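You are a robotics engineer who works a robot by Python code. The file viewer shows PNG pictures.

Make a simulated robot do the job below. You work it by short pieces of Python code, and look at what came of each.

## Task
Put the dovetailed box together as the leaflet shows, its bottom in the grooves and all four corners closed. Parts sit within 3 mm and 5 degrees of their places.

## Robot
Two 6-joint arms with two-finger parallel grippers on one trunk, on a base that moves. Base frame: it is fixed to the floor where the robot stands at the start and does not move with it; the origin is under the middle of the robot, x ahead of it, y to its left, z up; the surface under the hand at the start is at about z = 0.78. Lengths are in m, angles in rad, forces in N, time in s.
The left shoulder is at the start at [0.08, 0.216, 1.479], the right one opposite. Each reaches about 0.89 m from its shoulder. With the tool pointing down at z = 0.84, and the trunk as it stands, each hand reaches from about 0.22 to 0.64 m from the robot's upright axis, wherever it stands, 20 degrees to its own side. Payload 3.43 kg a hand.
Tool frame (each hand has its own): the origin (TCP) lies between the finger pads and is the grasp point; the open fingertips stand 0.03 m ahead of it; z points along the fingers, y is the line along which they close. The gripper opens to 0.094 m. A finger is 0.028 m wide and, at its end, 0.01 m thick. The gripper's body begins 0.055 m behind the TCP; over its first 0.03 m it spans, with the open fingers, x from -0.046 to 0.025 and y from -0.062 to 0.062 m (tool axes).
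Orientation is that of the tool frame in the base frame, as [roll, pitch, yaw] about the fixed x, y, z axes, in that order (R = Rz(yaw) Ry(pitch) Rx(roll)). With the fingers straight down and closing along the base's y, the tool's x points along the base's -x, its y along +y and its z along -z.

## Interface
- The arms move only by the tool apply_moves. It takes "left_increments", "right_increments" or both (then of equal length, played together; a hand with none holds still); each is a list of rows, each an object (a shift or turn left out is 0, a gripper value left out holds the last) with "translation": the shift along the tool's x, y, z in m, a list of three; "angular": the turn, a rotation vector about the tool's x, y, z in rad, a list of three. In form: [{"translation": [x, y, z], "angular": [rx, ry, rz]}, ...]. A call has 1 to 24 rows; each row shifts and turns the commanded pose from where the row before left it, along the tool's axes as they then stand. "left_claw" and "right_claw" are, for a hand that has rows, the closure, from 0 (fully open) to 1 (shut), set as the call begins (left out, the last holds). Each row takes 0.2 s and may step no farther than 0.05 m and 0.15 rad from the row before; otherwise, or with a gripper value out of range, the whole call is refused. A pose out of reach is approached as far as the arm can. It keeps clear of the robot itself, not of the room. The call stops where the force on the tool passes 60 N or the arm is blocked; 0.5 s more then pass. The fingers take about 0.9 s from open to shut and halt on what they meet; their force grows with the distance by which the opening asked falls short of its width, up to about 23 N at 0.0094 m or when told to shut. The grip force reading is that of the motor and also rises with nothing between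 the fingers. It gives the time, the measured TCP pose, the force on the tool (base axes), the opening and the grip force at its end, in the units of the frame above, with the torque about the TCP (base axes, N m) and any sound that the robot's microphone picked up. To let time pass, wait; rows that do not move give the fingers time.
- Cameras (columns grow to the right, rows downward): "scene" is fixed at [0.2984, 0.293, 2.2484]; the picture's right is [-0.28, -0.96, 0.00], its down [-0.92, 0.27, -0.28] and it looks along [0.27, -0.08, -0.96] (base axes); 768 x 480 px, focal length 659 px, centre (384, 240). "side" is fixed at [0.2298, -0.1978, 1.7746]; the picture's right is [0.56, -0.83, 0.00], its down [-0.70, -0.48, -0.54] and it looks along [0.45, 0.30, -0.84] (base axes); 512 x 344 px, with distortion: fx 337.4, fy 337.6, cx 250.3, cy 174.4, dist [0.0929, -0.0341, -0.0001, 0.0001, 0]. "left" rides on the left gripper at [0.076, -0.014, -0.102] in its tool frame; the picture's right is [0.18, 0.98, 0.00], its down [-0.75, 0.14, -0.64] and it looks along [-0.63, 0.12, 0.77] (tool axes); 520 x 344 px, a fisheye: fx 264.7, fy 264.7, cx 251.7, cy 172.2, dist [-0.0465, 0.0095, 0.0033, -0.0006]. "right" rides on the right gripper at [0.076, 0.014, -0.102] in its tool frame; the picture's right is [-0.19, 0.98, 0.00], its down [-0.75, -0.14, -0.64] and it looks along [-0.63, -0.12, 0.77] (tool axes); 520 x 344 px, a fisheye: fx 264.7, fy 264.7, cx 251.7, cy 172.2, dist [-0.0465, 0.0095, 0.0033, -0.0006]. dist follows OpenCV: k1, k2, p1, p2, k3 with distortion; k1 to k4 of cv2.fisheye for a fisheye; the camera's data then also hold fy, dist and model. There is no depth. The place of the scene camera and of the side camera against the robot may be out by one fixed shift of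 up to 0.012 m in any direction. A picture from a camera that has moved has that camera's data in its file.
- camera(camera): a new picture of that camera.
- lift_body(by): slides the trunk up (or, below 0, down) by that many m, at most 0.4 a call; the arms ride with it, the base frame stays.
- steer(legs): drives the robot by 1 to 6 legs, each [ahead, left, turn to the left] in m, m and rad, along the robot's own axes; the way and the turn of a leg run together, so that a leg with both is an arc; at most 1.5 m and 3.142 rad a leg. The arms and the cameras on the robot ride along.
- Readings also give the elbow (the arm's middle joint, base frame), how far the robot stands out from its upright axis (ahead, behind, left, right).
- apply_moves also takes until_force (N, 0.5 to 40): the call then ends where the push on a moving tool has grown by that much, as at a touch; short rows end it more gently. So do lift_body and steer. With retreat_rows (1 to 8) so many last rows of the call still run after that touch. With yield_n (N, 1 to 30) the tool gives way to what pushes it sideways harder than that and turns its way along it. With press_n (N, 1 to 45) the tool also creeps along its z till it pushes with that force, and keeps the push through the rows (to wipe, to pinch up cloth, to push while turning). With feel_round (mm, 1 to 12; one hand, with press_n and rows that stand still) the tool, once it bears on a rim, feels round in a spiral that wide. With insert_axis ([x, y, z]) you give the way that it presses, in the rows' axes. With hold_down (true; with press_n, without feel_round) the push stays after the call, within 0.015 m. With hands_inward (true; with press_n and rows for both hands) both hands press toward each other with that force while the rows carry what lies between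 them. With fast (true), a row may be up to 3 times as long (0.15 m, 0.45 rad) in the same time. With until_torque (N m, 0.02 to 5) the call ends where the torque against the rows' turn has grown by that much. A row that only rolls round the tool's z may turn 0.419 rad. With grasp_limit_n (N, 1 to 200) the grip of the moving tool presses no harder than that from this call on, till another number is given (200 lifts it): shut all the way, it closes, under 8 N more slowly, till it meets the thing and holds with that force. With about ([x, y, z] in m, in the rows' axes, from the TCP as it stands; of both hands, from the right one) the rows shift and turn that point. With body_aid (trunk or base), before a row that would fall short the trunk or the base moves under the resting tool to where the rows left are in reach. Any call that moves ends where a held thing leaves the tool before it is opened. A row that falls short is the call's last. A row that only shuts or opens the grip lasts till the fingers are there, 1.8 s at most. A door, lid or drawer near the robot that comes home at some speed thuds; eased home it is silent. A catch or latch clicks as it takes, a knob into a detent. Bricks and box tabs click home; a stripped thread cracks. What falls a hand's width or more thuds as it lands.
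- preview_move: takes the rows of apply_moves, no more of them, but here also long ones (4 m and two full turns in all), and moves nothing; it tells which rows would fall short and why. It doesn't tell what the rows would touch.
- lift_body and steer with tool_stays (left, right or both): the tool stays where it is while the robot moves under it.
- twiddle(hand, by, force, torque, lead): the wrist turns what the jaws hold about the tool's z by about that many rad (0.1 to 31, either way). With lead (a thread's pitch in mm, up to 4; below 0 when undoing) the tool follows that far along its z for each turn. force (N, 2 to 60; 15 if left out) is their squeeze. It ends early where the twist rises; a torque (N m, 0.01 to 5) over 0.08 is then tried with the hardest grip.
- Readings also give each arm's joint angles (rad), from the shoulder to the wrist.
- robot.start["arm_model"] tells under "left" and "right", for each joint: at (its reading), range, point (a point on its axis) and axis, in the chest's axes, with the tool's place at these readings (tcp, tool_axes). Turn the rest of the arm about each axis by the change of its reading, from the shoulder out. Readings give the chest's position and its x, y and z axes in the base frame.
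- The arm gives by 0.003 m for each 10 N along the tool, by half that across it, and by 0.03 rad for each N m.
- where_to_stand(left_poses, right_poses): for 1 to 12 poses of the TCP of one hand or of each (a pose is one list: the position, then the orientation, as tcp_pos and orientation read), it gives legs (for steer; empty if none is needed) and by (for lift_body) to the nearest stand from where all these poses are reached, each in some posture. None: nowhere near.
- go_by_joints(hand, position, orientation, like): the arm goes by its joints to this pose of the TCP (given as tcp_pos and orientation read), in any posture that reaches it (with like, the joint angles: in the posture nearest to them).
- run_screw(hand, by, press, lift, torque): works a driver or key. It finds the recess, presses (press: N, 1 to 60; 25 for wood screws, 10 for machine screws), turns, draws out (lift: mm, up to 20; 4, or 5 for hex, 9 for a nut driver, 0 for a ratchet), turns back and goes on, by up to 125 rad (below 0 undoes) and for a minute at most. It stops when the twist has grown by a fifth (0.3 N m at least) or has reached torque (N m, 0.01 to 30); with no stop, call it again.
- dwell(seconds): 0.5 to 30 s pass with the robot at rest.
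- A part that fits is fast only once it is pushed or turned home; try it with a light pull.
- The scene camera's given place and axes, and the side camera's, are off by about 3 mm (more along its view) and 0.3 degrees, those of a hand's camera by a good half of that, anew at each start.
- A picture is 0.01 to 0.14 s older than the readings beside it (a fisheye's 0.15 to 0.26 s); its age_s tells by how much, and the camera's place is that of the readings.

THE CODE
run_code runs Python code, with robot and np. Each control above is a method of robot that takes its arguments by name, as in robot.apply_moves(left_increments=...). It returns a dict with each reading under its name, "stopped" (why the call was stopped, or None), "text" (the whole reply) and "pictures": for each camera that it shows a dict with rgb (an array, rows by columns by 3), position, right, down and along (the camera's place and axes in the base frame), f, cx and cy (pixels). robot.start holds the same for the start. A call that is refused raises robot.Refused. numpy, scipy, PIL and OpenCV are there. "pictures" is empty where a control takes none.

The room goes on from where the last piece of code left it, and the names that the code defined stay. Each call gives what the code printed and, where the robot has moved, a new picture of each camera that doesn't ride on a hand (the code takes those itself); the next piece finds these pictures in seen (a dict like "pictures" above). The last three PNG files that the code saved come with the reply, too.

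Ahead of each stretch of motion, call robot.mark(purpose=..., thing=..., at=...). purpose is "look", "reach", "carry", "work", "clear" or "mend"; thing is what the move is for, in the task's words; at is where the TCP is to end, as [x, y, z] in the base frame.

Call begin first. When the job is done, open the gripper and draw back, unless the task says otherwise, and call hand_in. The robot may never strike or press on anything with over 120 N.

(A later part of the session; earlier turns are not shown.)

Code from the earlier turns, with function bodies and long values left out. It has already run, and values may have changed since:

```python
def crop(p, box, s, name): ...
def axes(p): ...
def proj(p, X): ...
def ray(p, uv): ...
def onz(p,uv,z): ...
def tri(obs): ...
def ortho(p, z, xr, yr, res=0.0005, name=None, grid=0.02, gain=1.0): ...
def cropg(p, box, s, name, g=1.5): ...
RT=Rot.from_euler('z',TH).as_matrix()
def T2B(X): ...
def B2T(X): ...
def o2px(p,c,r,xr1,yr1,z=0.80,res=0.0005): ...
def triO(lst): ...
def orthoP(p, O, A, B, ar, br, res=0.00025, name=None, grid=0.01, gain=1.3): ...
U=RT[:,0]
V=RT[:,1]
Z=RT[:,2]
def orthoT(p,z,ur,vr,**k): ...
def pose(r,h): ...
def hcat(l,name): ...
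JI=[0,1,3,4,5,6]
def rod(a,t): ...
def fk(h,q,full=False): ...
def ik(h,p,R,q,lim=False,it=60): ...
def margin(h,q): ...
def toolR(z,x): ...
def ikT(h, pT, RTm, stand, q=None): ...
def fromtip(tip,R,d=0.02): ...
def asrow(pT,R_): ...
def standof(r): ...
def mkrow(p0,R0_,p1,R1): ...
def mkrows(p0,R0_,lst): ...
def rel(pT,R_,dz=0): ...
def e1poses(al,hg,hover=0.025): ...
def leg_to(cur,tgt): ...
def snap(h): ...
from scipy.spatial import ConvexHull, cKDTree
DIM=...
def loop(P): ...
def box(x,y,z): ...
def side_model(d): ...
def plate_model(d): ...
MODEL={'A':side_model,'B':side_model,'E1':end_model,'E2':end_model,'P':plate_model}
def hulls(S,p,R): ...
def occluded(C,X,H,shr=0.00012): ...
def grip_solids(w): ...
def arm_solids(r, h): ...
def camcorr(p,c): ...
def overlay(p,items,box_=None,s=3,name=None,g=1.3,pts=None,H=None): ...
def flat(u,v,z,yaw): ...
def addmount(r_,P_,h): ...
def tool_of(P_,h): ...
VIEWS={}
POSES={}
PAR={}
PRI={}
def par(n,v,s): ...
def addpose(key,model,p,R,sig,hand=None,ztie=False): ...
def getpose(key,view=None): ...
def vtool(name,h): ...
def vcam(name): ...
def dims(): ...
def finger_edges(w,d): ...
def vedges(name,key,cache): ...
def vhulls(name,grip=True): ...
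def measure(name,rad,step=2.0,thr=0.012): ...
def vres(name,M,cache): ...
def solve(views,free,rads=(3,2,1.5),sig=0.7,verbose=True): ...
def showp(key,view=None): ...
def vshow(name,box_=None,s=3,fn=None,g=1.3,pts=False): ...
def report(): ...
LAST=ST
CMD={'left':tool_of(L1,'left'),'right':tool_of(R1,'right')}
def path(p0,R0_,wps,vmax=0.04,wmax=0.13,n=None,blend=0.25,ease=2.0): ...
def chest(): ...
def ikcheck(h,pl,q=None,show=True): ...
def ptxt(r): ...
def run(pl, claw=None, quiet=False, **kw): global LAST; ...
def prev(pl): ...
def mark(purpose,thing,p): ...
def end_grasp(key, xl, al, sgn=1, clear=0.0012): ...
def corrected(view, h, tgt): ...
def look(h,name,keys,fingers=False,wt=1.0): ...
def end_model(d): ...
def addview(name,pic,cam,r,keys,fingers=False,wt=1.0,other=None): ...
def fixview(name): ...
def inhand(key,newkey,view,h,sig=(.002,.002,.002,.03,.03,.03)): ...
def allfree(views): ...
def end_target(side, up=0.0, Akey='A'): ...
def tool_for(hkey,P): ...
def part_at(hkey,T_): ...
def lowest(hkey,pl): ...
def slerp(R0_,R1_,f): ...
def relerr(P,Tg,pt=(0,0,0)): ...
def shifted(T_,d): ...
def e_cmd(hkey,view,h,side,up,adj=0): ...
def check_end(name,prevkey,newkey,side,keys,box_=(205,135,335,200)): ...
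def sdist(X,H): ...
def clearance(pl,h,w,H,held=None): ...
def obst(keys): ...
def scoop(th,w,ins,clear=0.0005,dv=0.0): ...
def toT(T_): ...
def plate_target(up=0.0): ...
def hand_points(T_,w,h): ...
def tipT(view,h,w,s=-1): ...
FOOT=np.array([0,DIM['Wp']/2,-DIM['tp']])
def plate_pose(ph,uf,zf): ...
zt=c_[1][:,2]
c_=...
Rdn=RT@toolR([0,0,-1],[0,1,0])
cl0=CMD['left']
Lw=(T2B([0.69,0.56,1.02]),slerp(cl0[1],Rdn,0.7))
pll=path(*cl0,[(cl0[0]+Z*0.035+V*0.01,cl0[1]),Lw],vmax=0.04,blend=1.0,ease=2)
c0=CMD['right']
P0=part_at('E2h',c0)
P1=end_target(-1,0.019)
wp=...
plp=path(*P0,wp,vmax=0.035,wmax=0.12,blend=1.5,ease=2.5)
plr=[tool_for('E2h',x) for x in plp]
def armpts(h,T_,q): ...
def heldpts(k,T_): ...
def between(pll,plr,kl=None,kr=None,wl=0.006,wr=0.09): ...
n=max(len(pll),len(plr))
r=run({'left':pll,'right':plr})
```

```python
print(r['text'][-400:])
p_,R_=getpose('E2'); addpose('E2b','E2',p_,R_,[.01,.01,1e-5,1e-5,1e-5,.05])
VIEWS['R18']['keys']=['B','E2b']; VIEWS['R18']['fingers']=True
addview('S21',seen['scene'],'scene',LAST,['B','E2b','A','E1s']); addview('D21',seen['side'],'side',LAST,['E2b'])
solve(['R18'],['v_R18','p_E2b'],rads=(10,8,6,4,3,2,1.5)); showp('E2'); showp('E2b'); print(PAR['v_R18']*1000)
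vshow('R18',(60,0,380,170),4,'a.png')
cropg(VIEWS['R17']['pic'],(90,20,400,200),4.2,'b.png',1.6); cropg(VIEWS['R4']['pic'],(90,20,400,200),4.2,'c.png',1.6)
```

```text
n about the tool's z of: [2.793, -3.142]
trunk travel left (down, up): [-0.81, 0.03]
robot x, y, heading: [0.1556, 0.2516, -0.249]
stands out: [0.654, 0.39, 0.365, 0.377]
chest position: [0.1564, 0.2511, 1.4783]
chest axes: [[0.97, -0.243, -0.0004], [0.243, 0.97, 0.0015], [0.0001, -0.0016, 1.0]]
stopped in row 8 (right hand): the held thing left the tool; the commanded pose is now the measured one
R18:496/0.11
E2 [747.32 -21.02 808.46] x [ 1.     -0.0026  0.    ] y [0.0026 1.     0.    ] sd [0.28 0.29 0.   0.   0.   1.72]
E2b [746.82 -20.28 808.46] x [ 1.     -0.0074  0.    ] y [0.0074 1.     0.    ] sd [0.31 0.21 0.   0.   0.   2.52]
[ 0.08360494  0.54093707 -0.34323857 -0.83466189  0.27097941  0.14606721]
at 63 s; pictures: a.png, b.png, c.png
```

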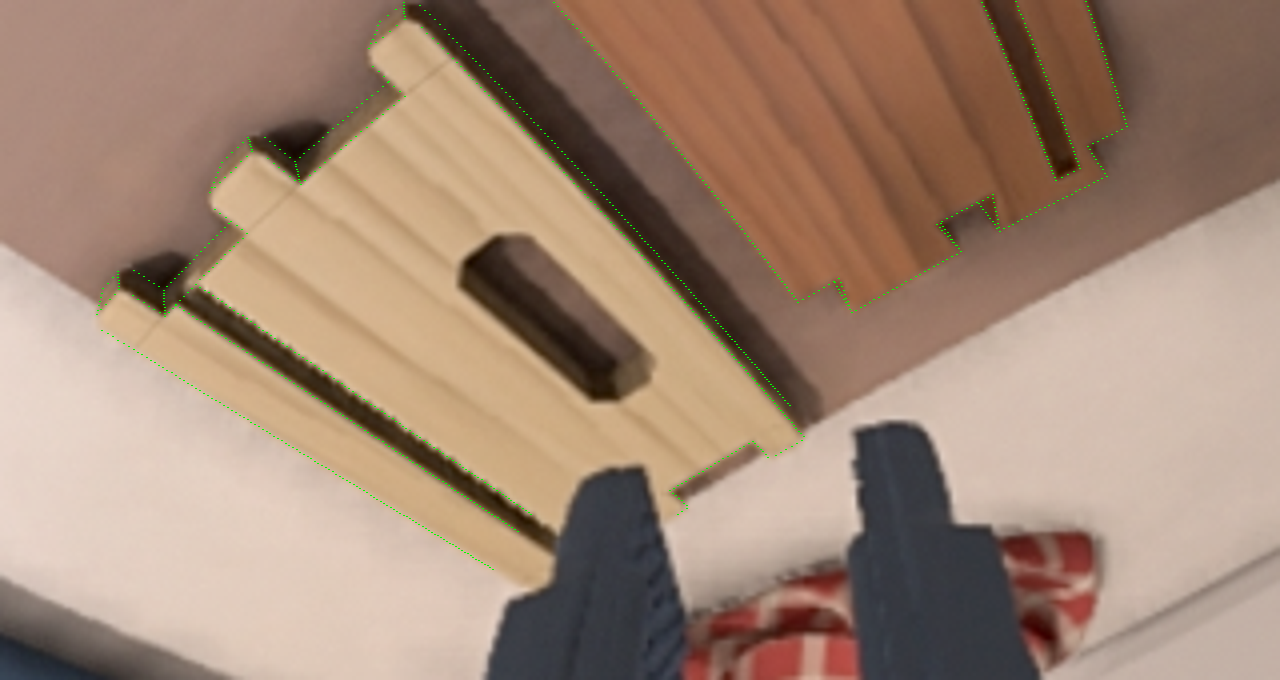

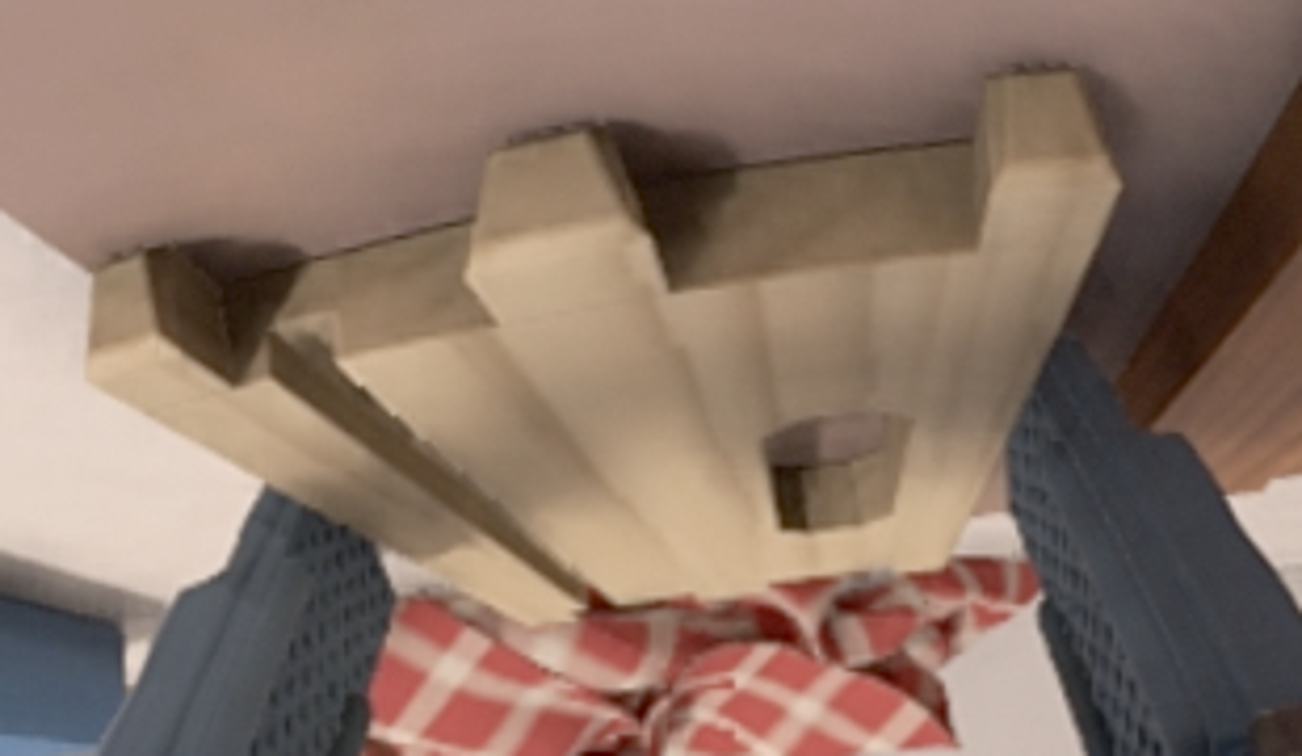

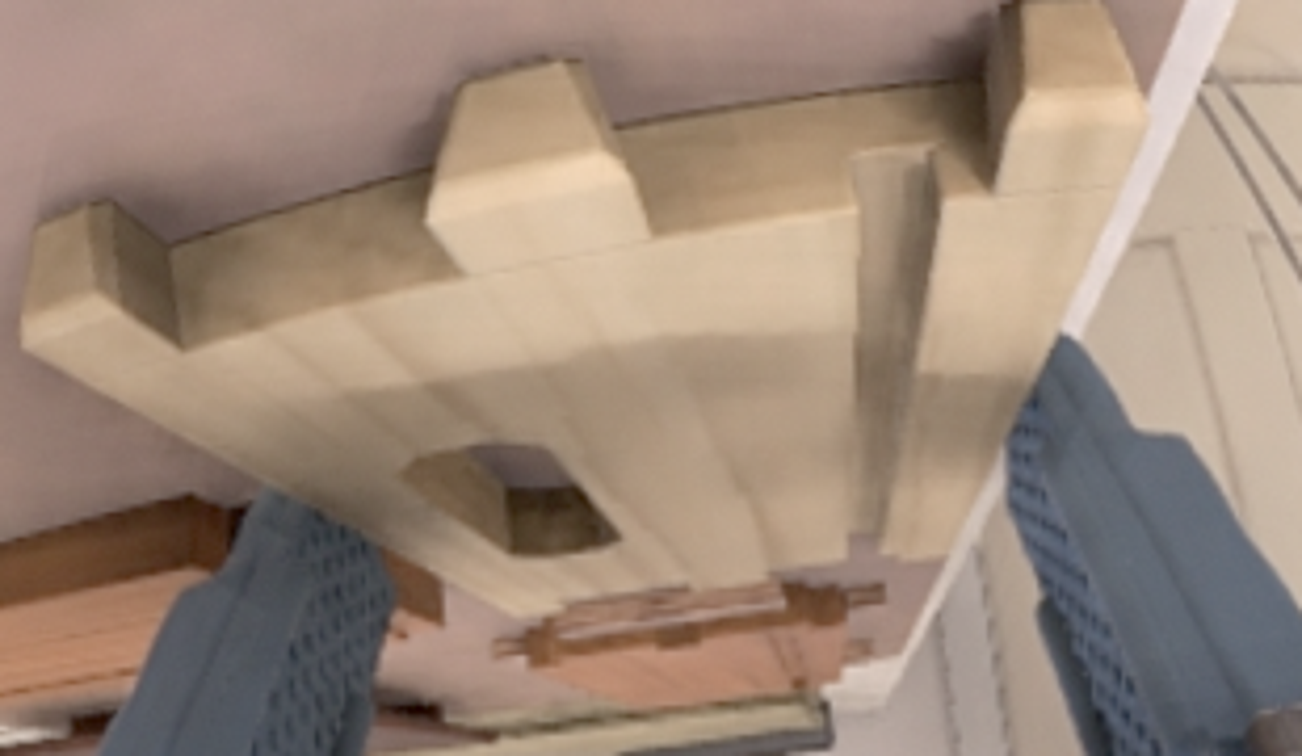

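```python
AL2=np.radians(45)
g2=end_grasp('E2b',0.004,AL2,-1,0.0020); pre2=(g2[0]+Z*0.022-U*0.008,g2[1])
CMD['right']=vtool('R18','right'); VIEWS['R18']['cmd']=dict(CMD)
plr=path(*CMD['right'],[pre2],vmax=0.02,wmax=0.1,ease=2); pll=path(*CMD['left'],[Lw],vmax=0.025,ease=2)
ikcheck('right',plr+[g2]); print(len(plr),len(pll)); print([round(hand_points(T_,0.094,'right')[:,2].min(),3) for T_ in plr+[g2]])
mark('mend','second end of the box',g2[0])
r=run({'left':pll,'right':plr},claw={'right':0.0,'left':1.0})
R19=look('right','R19',['B','E2b'],True)
solve(['R19'],['v_R19'],rads=(5,4,3,2,1.5)); solve(['R18','R19'],['v_R18','v_R19','p_E2b'],rads=(2,1.5)); print(PAR['v_R19']*1000); showp('E2b')
vshow('R19',None,2.6,'a.png'); None
```

```text
right n 9 margin 0.73 at(row,joint)(8, 3) err 0.0000 maxdq 0.20 q [ 0.2   0.34  0.76  0.4  -0.36 -0.52]
8 7
[np.float64(0.88), np.float64(0.871), np.float64(0.86), np.float64(0.85), np.float64(0.839), np.float64(0.829), np.float64(0.822), np.float64(0.82), np.float64(0.798)]
left meas-cmd mm [-0.7  2.   2.7] mrad [ 2.7 -2.1  2.6]
right meas-cmd mm [ 0.2 -0.4  0. ] mrad [0.3 0.4 2.7]
t 64.9 stopped None
 l T[ 689.3  562.  1022.7] F[-0.4  0.5 -0.6] M[ 0.02 -0.08 -0.01] w0.0053 g23.7
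 r T[723.  -20.6 850.9] F[-0.   0.1 -0.9] M[-0.    0.02  0.  ] w0.0937 g0.1
  left joints allow a turn about the tool's z of: [1.222, -4.712]
  right joints allow a turn about the tool's z of: [3.316, -2.443]
R19 cam-tool minus cmd [ 1.6 -0.7 -1.2] [-3.7  1.8  3.5]  in tool vs reading [-0.1 -0.3  1.9]
R19:764/0.18
R18:496/0.11 R19:763/0.17
[-0.06641964  0.92682453 -1.25441136 -0.63296258  2.87323404  0.42796951]
E2b [747.05 -20.31 808.46] x [ 1.     -0.0064  0.    ] y [0.0064 1.     0.    ] sd [0.25 0.13 0.   0.   0.   1.49]
at 65 s; pictures: scene, side, a.png
```

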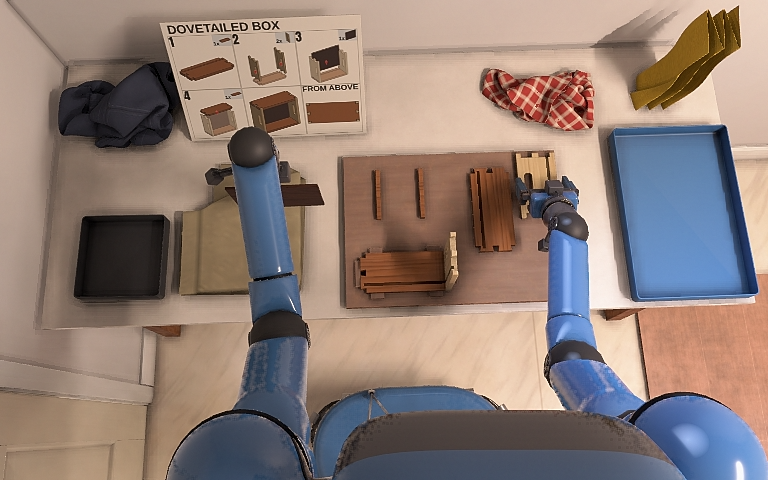

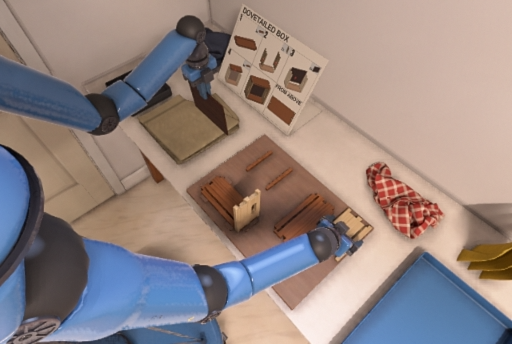

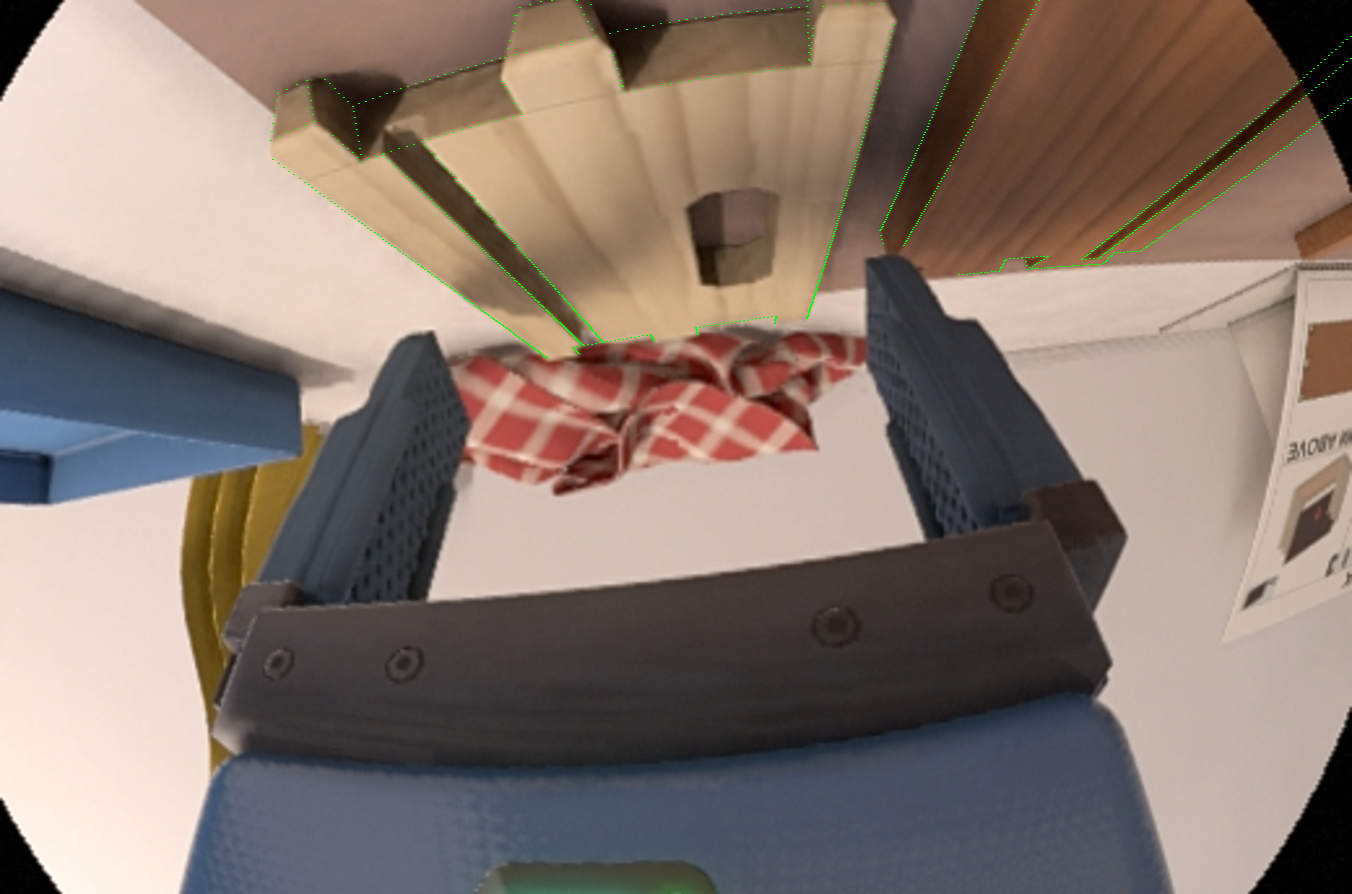

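```python
g2=end_grasp('E2b',0.003,AL2,-1,0.0020); g2c=corrected('R19','right',g2)
pl=path(*CMD['right'],[(g2c[0]+Z*0.013-U*0.002,g2c[1]),shifted(g2c,-Z*0.002)],vmax=0.006)
r=run({'right':pl},until_force=4)
R20=look('right','R20',['B','E2b'],True)
solve(['R20'],['v_R20'],rads=(5,3,2,1.5)); relerr(vtool('R20','right'),g2)
d_=B2T(vtool('R20','right')[0]-g2[0])
if abs(d_[1])<0.0018 and d_[2]<0.0012:
    r=run({'right':[CMD['right']]},claw={'right':1.0})
    inhand('E2b','E2h','R20','right',sig=(.003,.002,.003,.03,.03,.03))
    R21=look('right','R21',['B','E2h'],False)
    solve(['R21'],['v_R21','p_E2h'],rads=(7,5,3,2,1.5)); print(getpose('E2h')[0]); showp('E2h','R21')
    c_=CMD['right']
    r=run({'right':[shifted(c_,Z*d) for d in (0.002,0.006,0.011,0.014,0.015,0.015,0.015)]})
    addpose('E2h2','E2',*getpose('E2h'),[.003,.0005,.003,.005,.1,.005],hand='right')
    R22=look('right','R22',['B','E2h2'],False)
    solve(['R22'],['v_R22','p_E2h2'],rads=(7,5,3,2,1.5)); print(PAR['p_E2h2']*1000); showp('E2h2','R22')
    vshow('R22',None,2.6,'a.png')
```

```text
right meas-cmd mm [0.8 0.2 2.2] mrad [-0.6 -5.6  3.1]
t 66.7 stopped None
 l T[ 688.   562.  1021.5] F[-0.   0.9 -1.4] M[-0.01 -0.02  0.  ] w0.0053 g23.2
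 r T[732.8 -20.4 828.7] F[-1.2 -0.1  2.6] M[-0.   -0.02 -0.03] w0.0935 g0.0
  right joints allow a turn about the tool's z of: [3.491, -2.443]
R20 cam-tool minus cmd [ 1.8 -0.4  2. ] [-1.9 -6.   4.8]  in tool vs reading [-0.6 -0.6  0.9]
R20:815/0.21
offset (u,v,z) mm [ 0.31 -0.06 -0.43] rot mrad [-1.2 -7.   1.8]
right meas-cmd mm [ 1.1 -0.1  2.2] mrad [-0.6 -4.6  6.1]
t 67.9 stopped None
 l T[ 688.2  562.1 1021.3] F[-0.2 -0.4 -1.3] M[-0.01 -0.03  0.  ] w0.0053 g22.7
 r T[733.  -20.6 828.7] F[-0.6 -1.   4.8] M[-0.06  0.13 -0.06] w0.0895 g22.9
  left_mean force: [-0.04, -0.16, -1.32]
  right_mean force: [-1.74, 0.98, 6.21]
  right joints allow a turn about the tool's z of: [3.491, -2.443]
R21 cam-tool minus cmd [ 2.  -0.6  2.1] [-1.8 -5.2  5.2]  in tool vs reading [-0.6 -0.6  0.7]
R21:811/0.20
[ 0.00387984 -0.00036319  0.02432123]
E2h [747.91 -20.9  808.54] x [ 1.     -0.0071  0.0028] y [ 0.0071  1.     -0.    ] sd [0.07 0.09 0.07 1.15 0.93 1.3 ]
right meas-cmd mm [ 1.   0.2 -0.7] mrad [-1.4 -3.6  4.3]
t 69.4 stopped None
 l T[ 689.7  561.9 1022.9] F[0.1 0.6 0.1] M[ 0.03 -0.    0.  ] w0.0053 g23.0
 r T[732.9 -20.3 840.8] F[ 0.5  0.4 -0.4] M[-0.   -0.02  0.  ] w0.0895 g23.1
  left_mean force: [0.04, -0.22, -1.33]
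  right_mean force: [-0.03, -0.07, -1.19]
  right joints allow a turn about the tool's z of: [3.491, -2.443]
R22 cam-tool minus cmd [ 0.7  1.3 -1. ] [-0.4 -3.   5.3]  in tool vs reading [0.4 1.  0. ]
R22:741/0.20
[-0.00503554  0.04450701 -0.09913688 -3.00294617  0.42652278  1.56969405]
E2h2 [747.24 -20.39 820.04] x [ 1.     -0.0061  0.0014] y [ 0.0061  1.     -0.0026] sd [0.09 0.09 0.07 1.06 0.85 1.27]
at 69 s; pictures: scene, side, a.png
```

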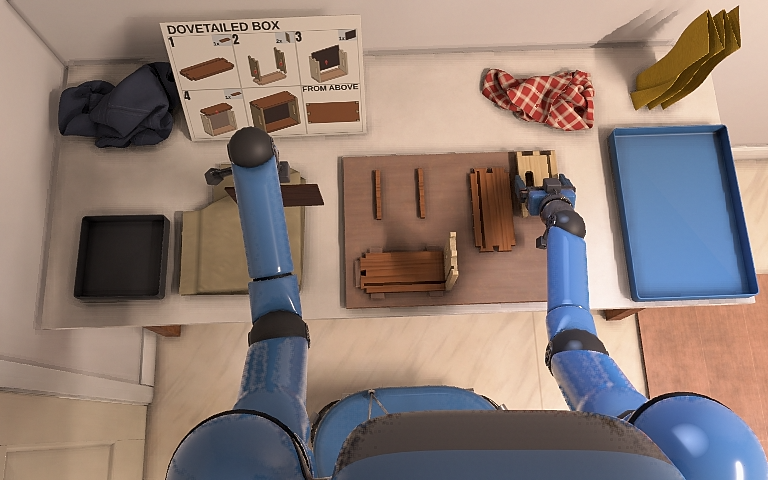

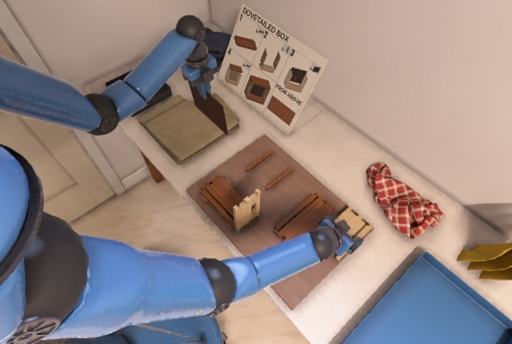

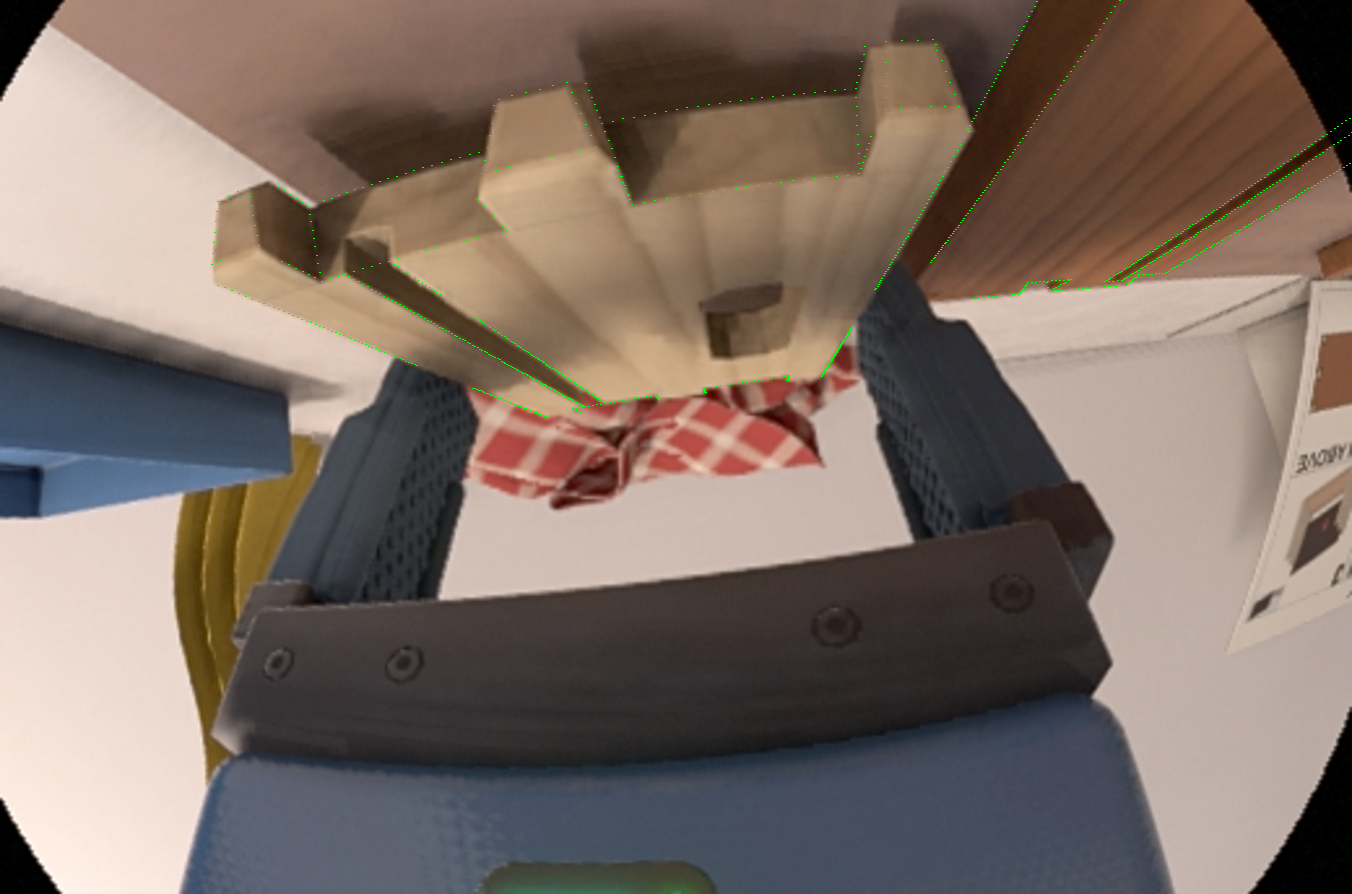

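```python
c0=CMD['right']; P0=part_at('E2h2',c0); P1=end_target(-1,0.018)
wp=[(P0[0]+Z*0.02,slerp(P0[1],P1[1],0.03)),(T2B([0.735,0.06,0.915]),slerp(P0[1],P1[1],0.35)),(T2B([0.71,0.25,0.965]),slerp(P0[1],P1[1],0.7)),(T2B([0.60,0.375,0.945]),slerp(P0[1],P1[1],0.97)),(P1[0]+Z*0.012,P1[1]),P1]
plp=path(*P0,wp,vmax=0.033,wmax=0.115,blend=1.5,ease=2.5); plr=[tool_for('E2h2',x) for x in plp]
ikcheck('right',plr); cl=clearance(plr,'right',0.09,obst(['E1s']),'E2h2'); print(cl); print(lowest('E2h2',plr).T[2])
print(clearance([tool_for('E2h2',end_target(-1))],'right',0.09,obst(['E1s']))); print(between([CMD['left']],plr,'Ph3','E2h2'))
t_=robot.preview_move(right_increments=mkrows(*c0,plr[:24]))['text']; print(t_,len(plr))
if cl.min()>20 and 'every row' in t_ and len(plr)<=24:
    mark('carry','second end of the box',tool_for('E2h2',end_target(-1))[0])
    r=run({'right':plr})
    check_end('R23','E2h2','E2h3',-1,['A','E1s'],(180,125,330,215))
    cropg(VIEWS['R23']['pic'],(0,0,520,344),2.6,'r.png',1.3)
```

```text
right n 23 margin 0.51 at(row,joint)(14, 5) err 0.0000 maxdq 0.18 q [-0.39  0.18  1.28  0.77 -1.22  1.77]
[127 124 120 117 111  94  77  64  69  61  41  40  45  46  36  30  44  40
  50  53  41  34  31]
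[814 823 830 835 840 845 850 854 857 860 863 867 871 875 875 871 868 866
 862 852 834 821 814]
[23]
[321 321 321 321 321 321 321 321 308 280 254 228 203 181 160 141 124 108
  97  95 105 112 113]
every row is in reach 23
right meas-cmd mm [ 0.3  1.9 -1.5] mrad [-6.7 -0.4  1.7]
t 74.6 stopped None
 l T[ 689.7  561.9 1022.8] F[ 0.7 -0.  -1. ] M[ 0.01  0.01 -0.01] w0.0053 g23.5
 r T[554.7 366.7 907.5] F[ 0.2 -0.8 -1.7] M[-0.04  0.01  0.  ] w0.0895 g23.2
  right joints allow a turn about the tool's z of: [1.222, -4.712]
R23 cam-tool minus cmd [-1.6  2.2 -3.1] [-4.1 -1.4  2.7]  in tool vs reading [-0.9 -1.9  1.3]
R23:661/0.36
[-0.1   1.58 -0.16 -0.91 -0.16 -1.18] [-0.07  0.1   0.12  1.53  2.12 -1.11]
offset (u,v,z) mm [ 1.12  1.36 15.67] rot mrad [-3.5 -1.3  0.9]
at 75 s; pictures: scene, side, b.png, a.png, r.png
```

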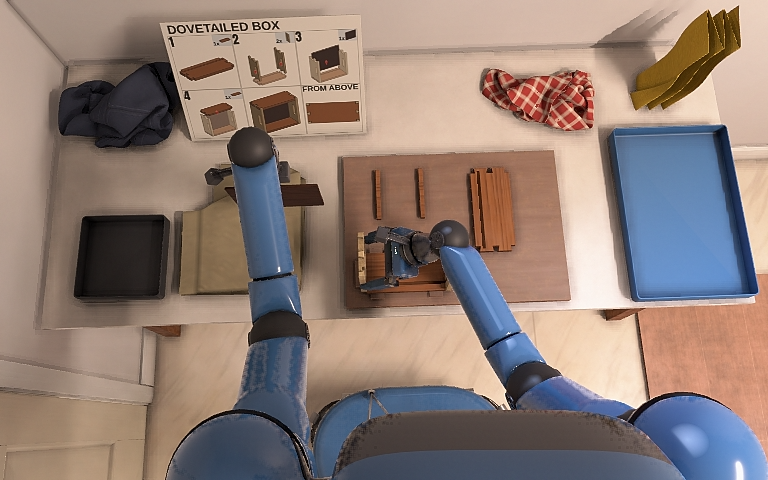

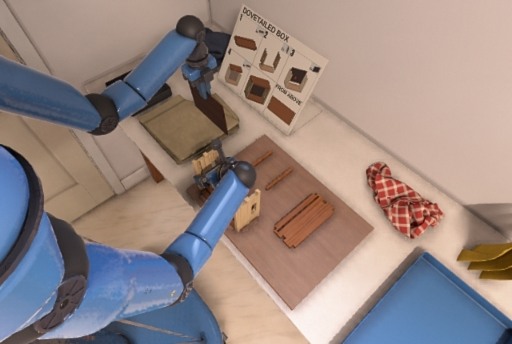

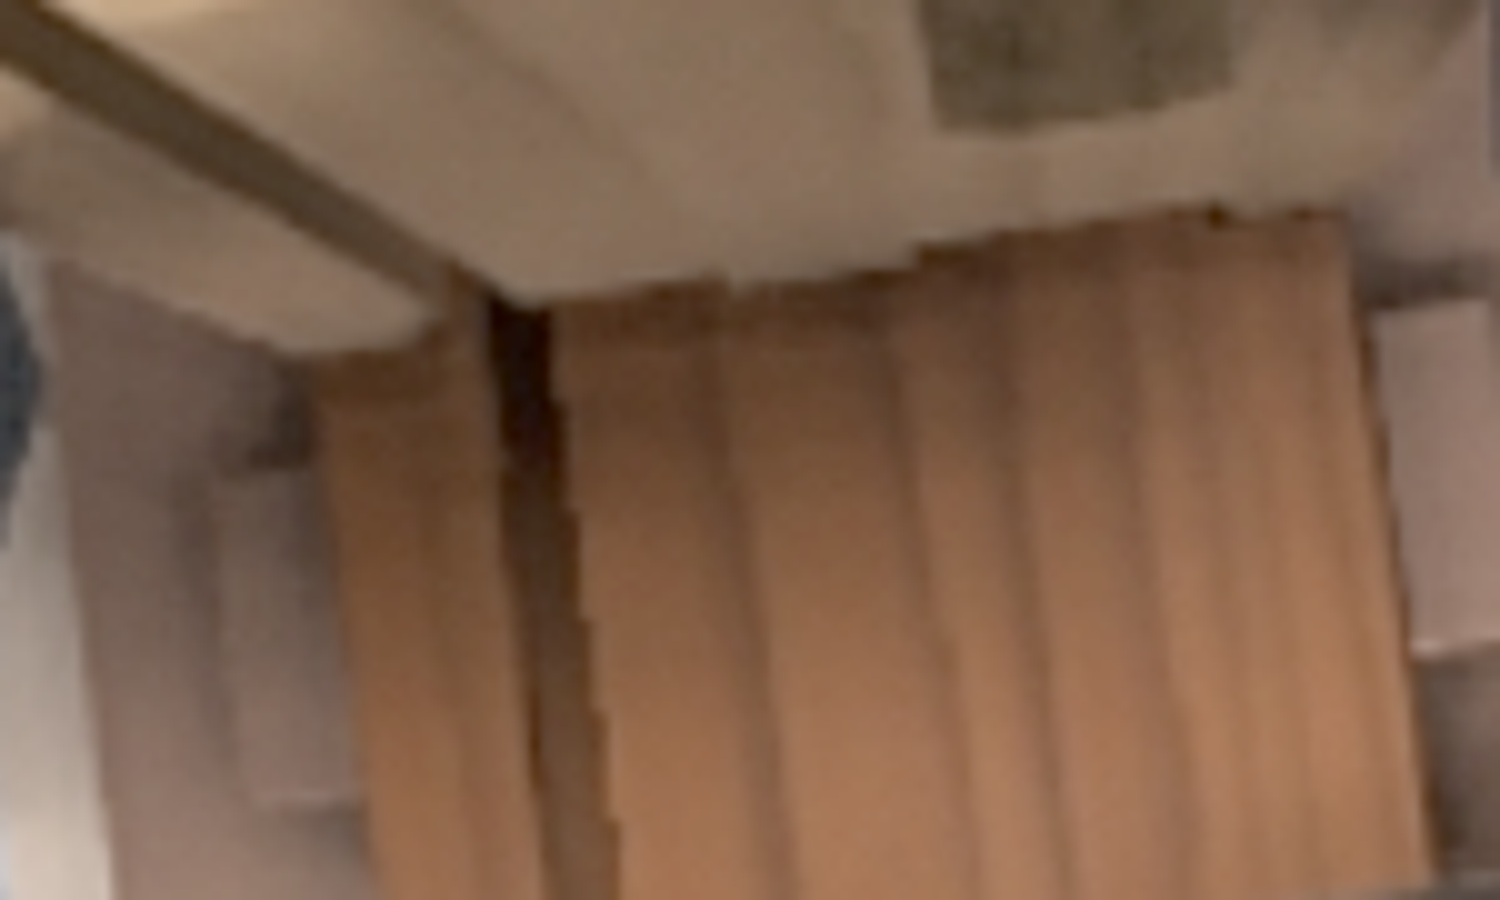

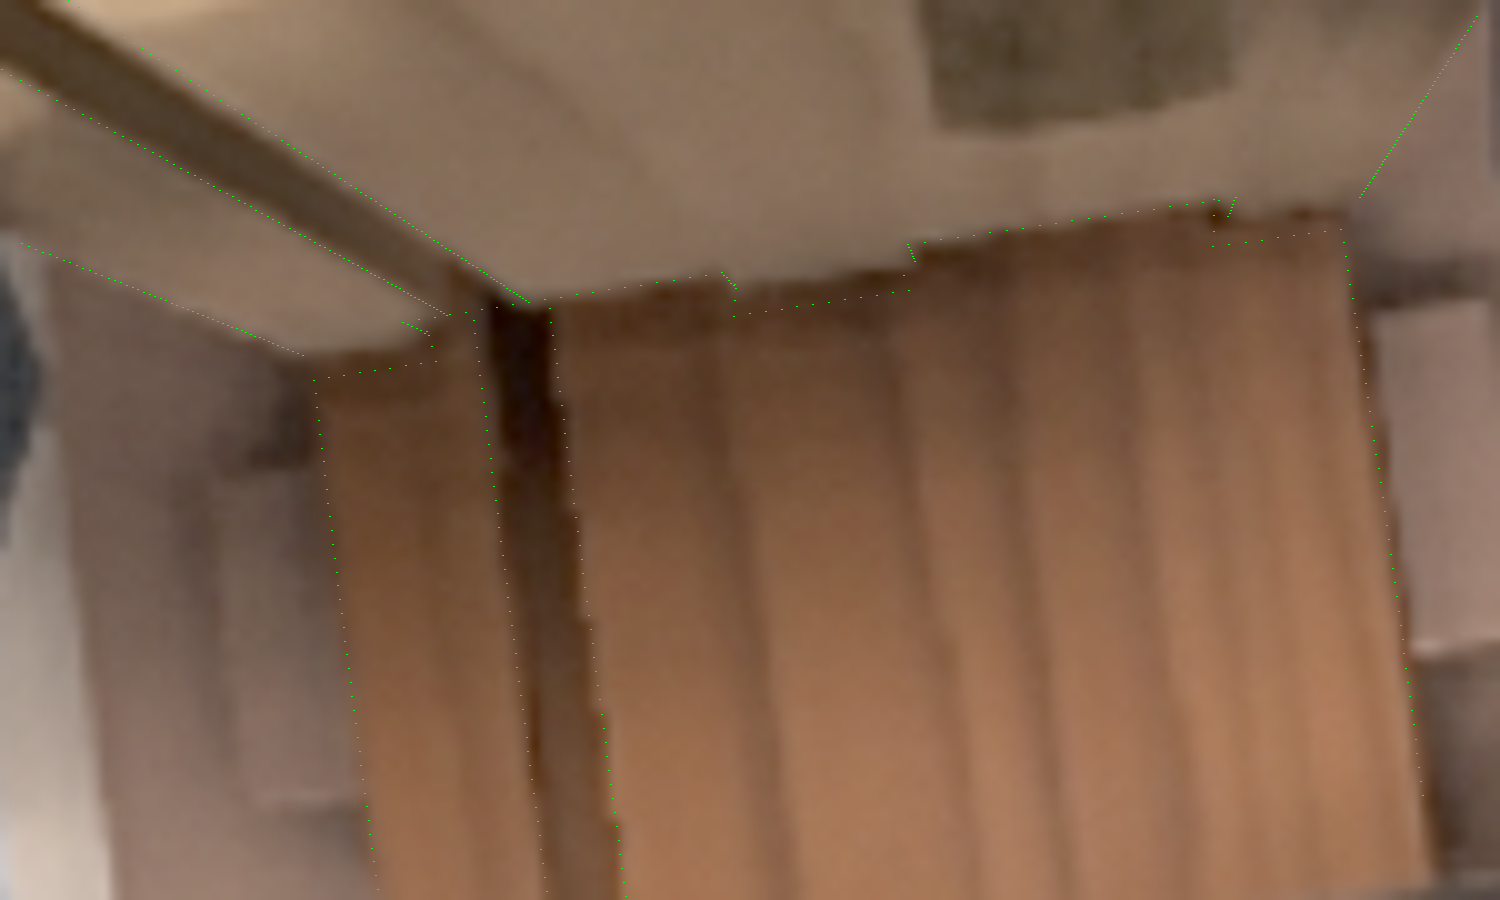

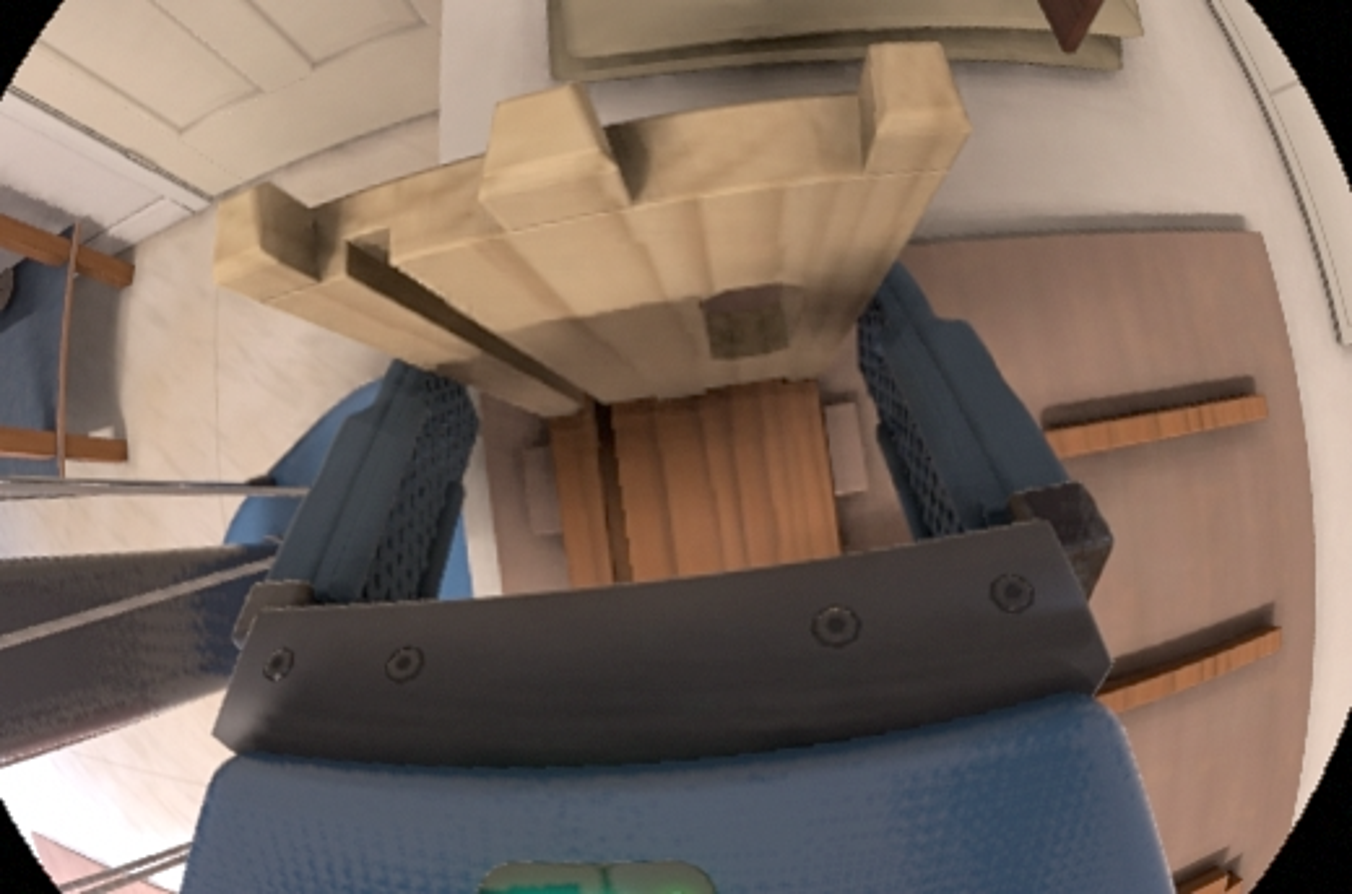

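```python
DIM.update(cx0=0.049,cx1=0.079,cy0=0.0457,cy1=0.0567,cz=-0.006,ex0=0.1007,ex1=0.1107,ey=0.03,bl=0.061,bo=0.0505,bw=0.005)
for k in ('cx0','cx1','cy0','cy1','cz','ex0','ex1','ey','bl','bo','bw'): par('d_'+k,DIM[k],0.002)
def boxedges(x,y,z):
    o=[(x[0],y[0]),(x[1],y[0]),(x[1],y[1]),(x[0],y[1])]; return loop([(a,b,z) for a,b in o])
def cleat_model(d):
    B=[((s*d['cx0'],s*d['cx1']),(t*d['cy0'],t*d['cy1'])) for s in (1,-1) for t in (1,-1)]+[((s*d['ex0'],s*d['ex1']),(-d['ey'],d['ey'])) for s in (1,-1)]
    E=[]
    for x,y in B[:4]: e=boxedges(x,y,d['cz']); E+=[e[1],e[2],e[3]]
    for x,y in B[4:]: e=boxedges(x,y,d['cz']); E+=[e[0],e[1],e[2]]
    return np.array(E,float),[box(x,y,(-0.012,d['cz'])) for x,y in B]
def batten_model(d):
    B=[((s*d['bo']-d['bw'],s*d['bo']+d['bw']),(-d['bl'],d['bl'])) for s in (1,-1)]
    return np.array(sum([boxedges(x,y,0) for x,y in B],[]),float),[box(x,y,(-0.012,0)) for x,y in B]
MODEL['C']=cleat_model; MODEL['T']=batten_model
addpose('C','C',*flat(0.5537,0.2968,0.809,-np.pi/2-0.0065),[.002,.002,1e-5,1e-5,1e-5,.01],ztie=True)
addpose('T','T',*flat(0.738,0.3005,0.809,-np.pi/2-0.004),[.003,.003,.001,1e-5,1e-5,.02],ztie=True)
def vhulls(name,grip=True):
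    v=VIEWS[name]; H=[]
    for k in v['keys']: H+=hulls(MODEL[POSES[k]['model']](DIM)[1],*getpose(k,name))
    if 'A' in v['keys'] and 'C' not in v['keys']: H+=hulls(cleat_model(DIM)[1],*getpose('C'))
    if grip:
        for h in ('left','right'):
            H+=hulls(grip_solids(v['r'][h+'_width']),*vtool(name,h))
            if h!=v['cam']: H+=arm_solids(v['r'],h)
    return H
for vn in ('L0','R0','R1','R5','R11','R14','L8','L9','R23','S1'): VIEWS[vn]['keys'].append('C')
for vn in ('L8','L9','R23','S21'): VIEWS[vn]['keys'].append('T')
cs_=['p_C']+['d_'+k for k in ('cx0','cx1','cy0','cy1','cz','ex0','ex1','ey')]; ts_=['p_T','d_bl','d_bo','d_bw']
solve(['L0','R0','R1','R5','R11','R14','L8','L9','S1'],cs_,rads=(3,2,1.5)); solve(['L8','L9','S21'],ts_,rads=(4,3,2,1.5))
print({k:round(DIM[k]*1000,2) for k in ('cx0','cx1','cy0','cy1','cz','ex0','ex1','ey','bl','bo','bw')}); showp('C'); showp('T')
PRI['v_R23'][1][:]=[.001]*3+[.002]*3
solve(['R23'],['v_R23','p_E2h3'],rads=(4,3,2,1.5)); print(PAR['v_R23']*1000)
relerr(getpose('E2h3','R23'),end_target(-1),np.array([0.08,0,-0.006]))
vshow('R23',(180,125,360,225),8,'a.png',1.6); vshow('R23',(300,110,520,290),5,'b.png',1.6); None
```

```text
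L0:701/0.16 R0:457/0.17 R1:842/0.16 R5:1001/0.22 R11:1005/0.33 R14:1057/0.22 L8:901/0.17 L9:856/0.14 S1:473/0.19
L8:905/0.15 L9:858/0.13 S21:371/0.20
{'cx0': 50.39, 'cx1': 79.91, 'cy0': 45.7, 'cy1': 57.87, 'cz': -5.31, 'ex0': 100.7, 'ex1': 112.49, 'ey': 30.31, 'bl': 61.18, 'bo': 50.01, 'bw': 4.72}
C [553.97 296.6  808.46] x [-0.0048 -1.      0.    ] y [ 1.     -0.0048  0.    ] sd [0.11 0.11 0.   0.   0.   1.32]
T [736.6  300.75 808.56] x [-0.0035 -1.      0.    ] y [ 1.     -0.0035  0.    ] sd [0.2  0.54 0.72 0.   0.   2.66]
R23:780/0.28
[-0.58907233  1.90800055 -1.1793513   0.0868068  -0.3351907  -0.72890513]
offset (u,v,z) mm [ 1.33  0.28 16.05] rot mrad [-3.6 -0.2  1.3]
at 75 s; pictures: a.png, b.png
```

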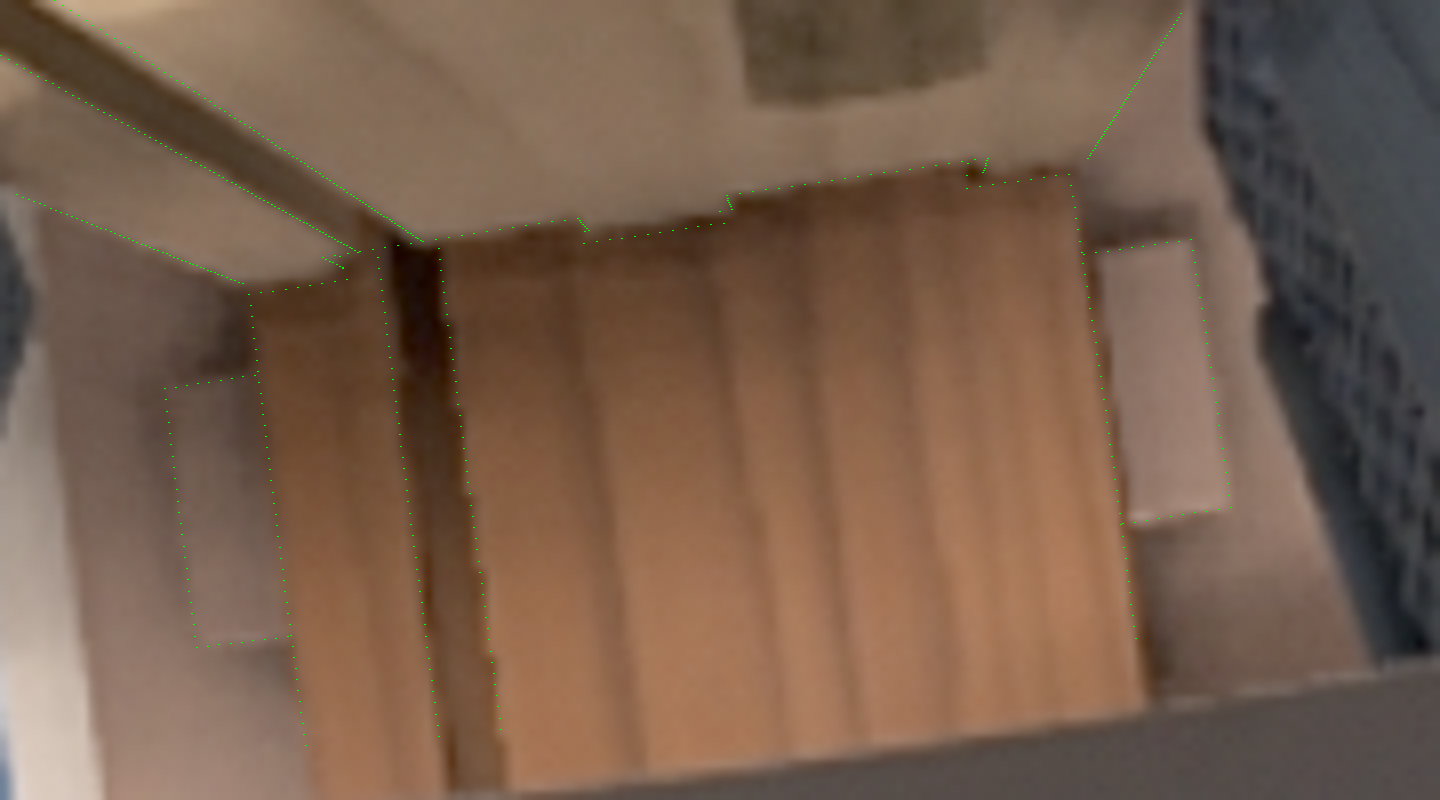

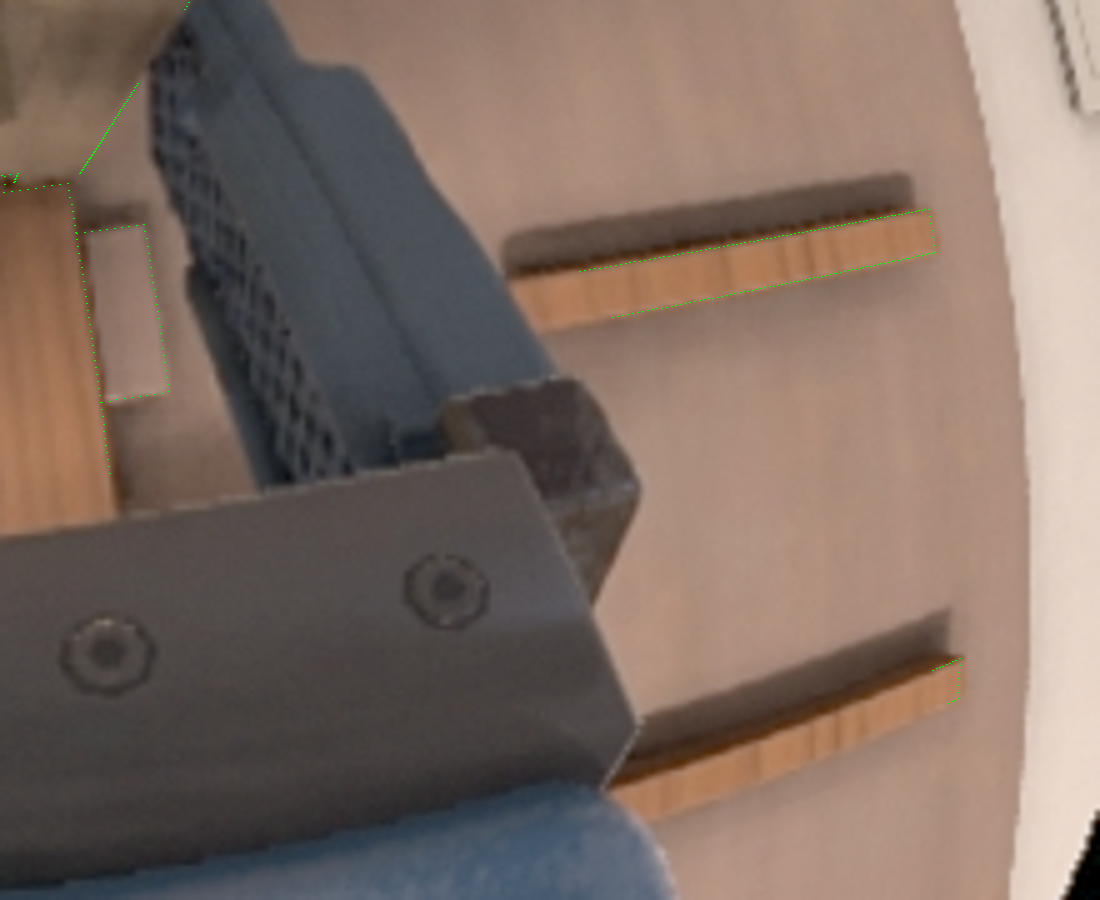

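```python
KE=['A','E1s','C','T']
def check_end(name,prevkey,newkey,side,keys,box_=(190,135,345,205)):
    addpose(newkey,POSES[prevkey]['model'],*getpose(prevkey),[.003,.0005,.002,.005,.05,.005],hand='right')
    P_=look('right',name,keys+[newkey],False); PRI['v_'+name][1][:]=[.001]*3+[.002]*3
    solve([name],['v_'+name,'p_'+newkey],rads=(4,3,2,1.5)); print(np.round(PAR['v_'+name]*1000,2),np.round(PAR['p_'+newkey]*1000,2))
    relerr(getpose(newkey,name),end_target(side),np.array([-0.08*side,0,-0.006]))
    a=vshow(name,box_,9,None,g=1.6); cropg(P_,box_,9,'b.png',1.6); a.save('a.png')
a_=e_cmd('E2h3','R23','right',-1,0.0128,T2B([0.0,0.0011,0]))
r=run({'right':path(*CMD['right'],[a_],n=2,ease=0.1)})
check_end('R24','E2h3','E2h4',-1,KE)
```

```text
right meas-cmd mm [-0.5  1.7  0.6] mrad [-2.4  1.5  5.1]
t 75.4 stopped None
 l T[ 689.7  561.9 1022.8] F[-0.7  0.2 -1.2] M[-0.01  0.01  0.01] w0.0053 g23.3
 r T[552.5 367.  906.3] F[ 0.1  0.7 -0.9] M[ 0.02 -0.   -0.01] w0.0895 g22.2
  right joints allow a turn about the tool's z of: [1.222, -4.712]
R24 cam-tool minus cmd [-2.5  2.1 -2.1] [-1.2 -1.2  5.4]  in tool vs reading [-1.7 -2.   2.2]
R24:789/0.29
[-0.54  2.95 -1.32 -0.6  -0.26 -0.5 ] [-0.01 -0.03  0.01  0.42  0.51 -0.26]
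offset (u,v,z) mm [ 0.02  1.28 14.59] rot mrad [4.2 1.  1.9]
at 75 s; pictures: scene, side, b.png, a.png
```

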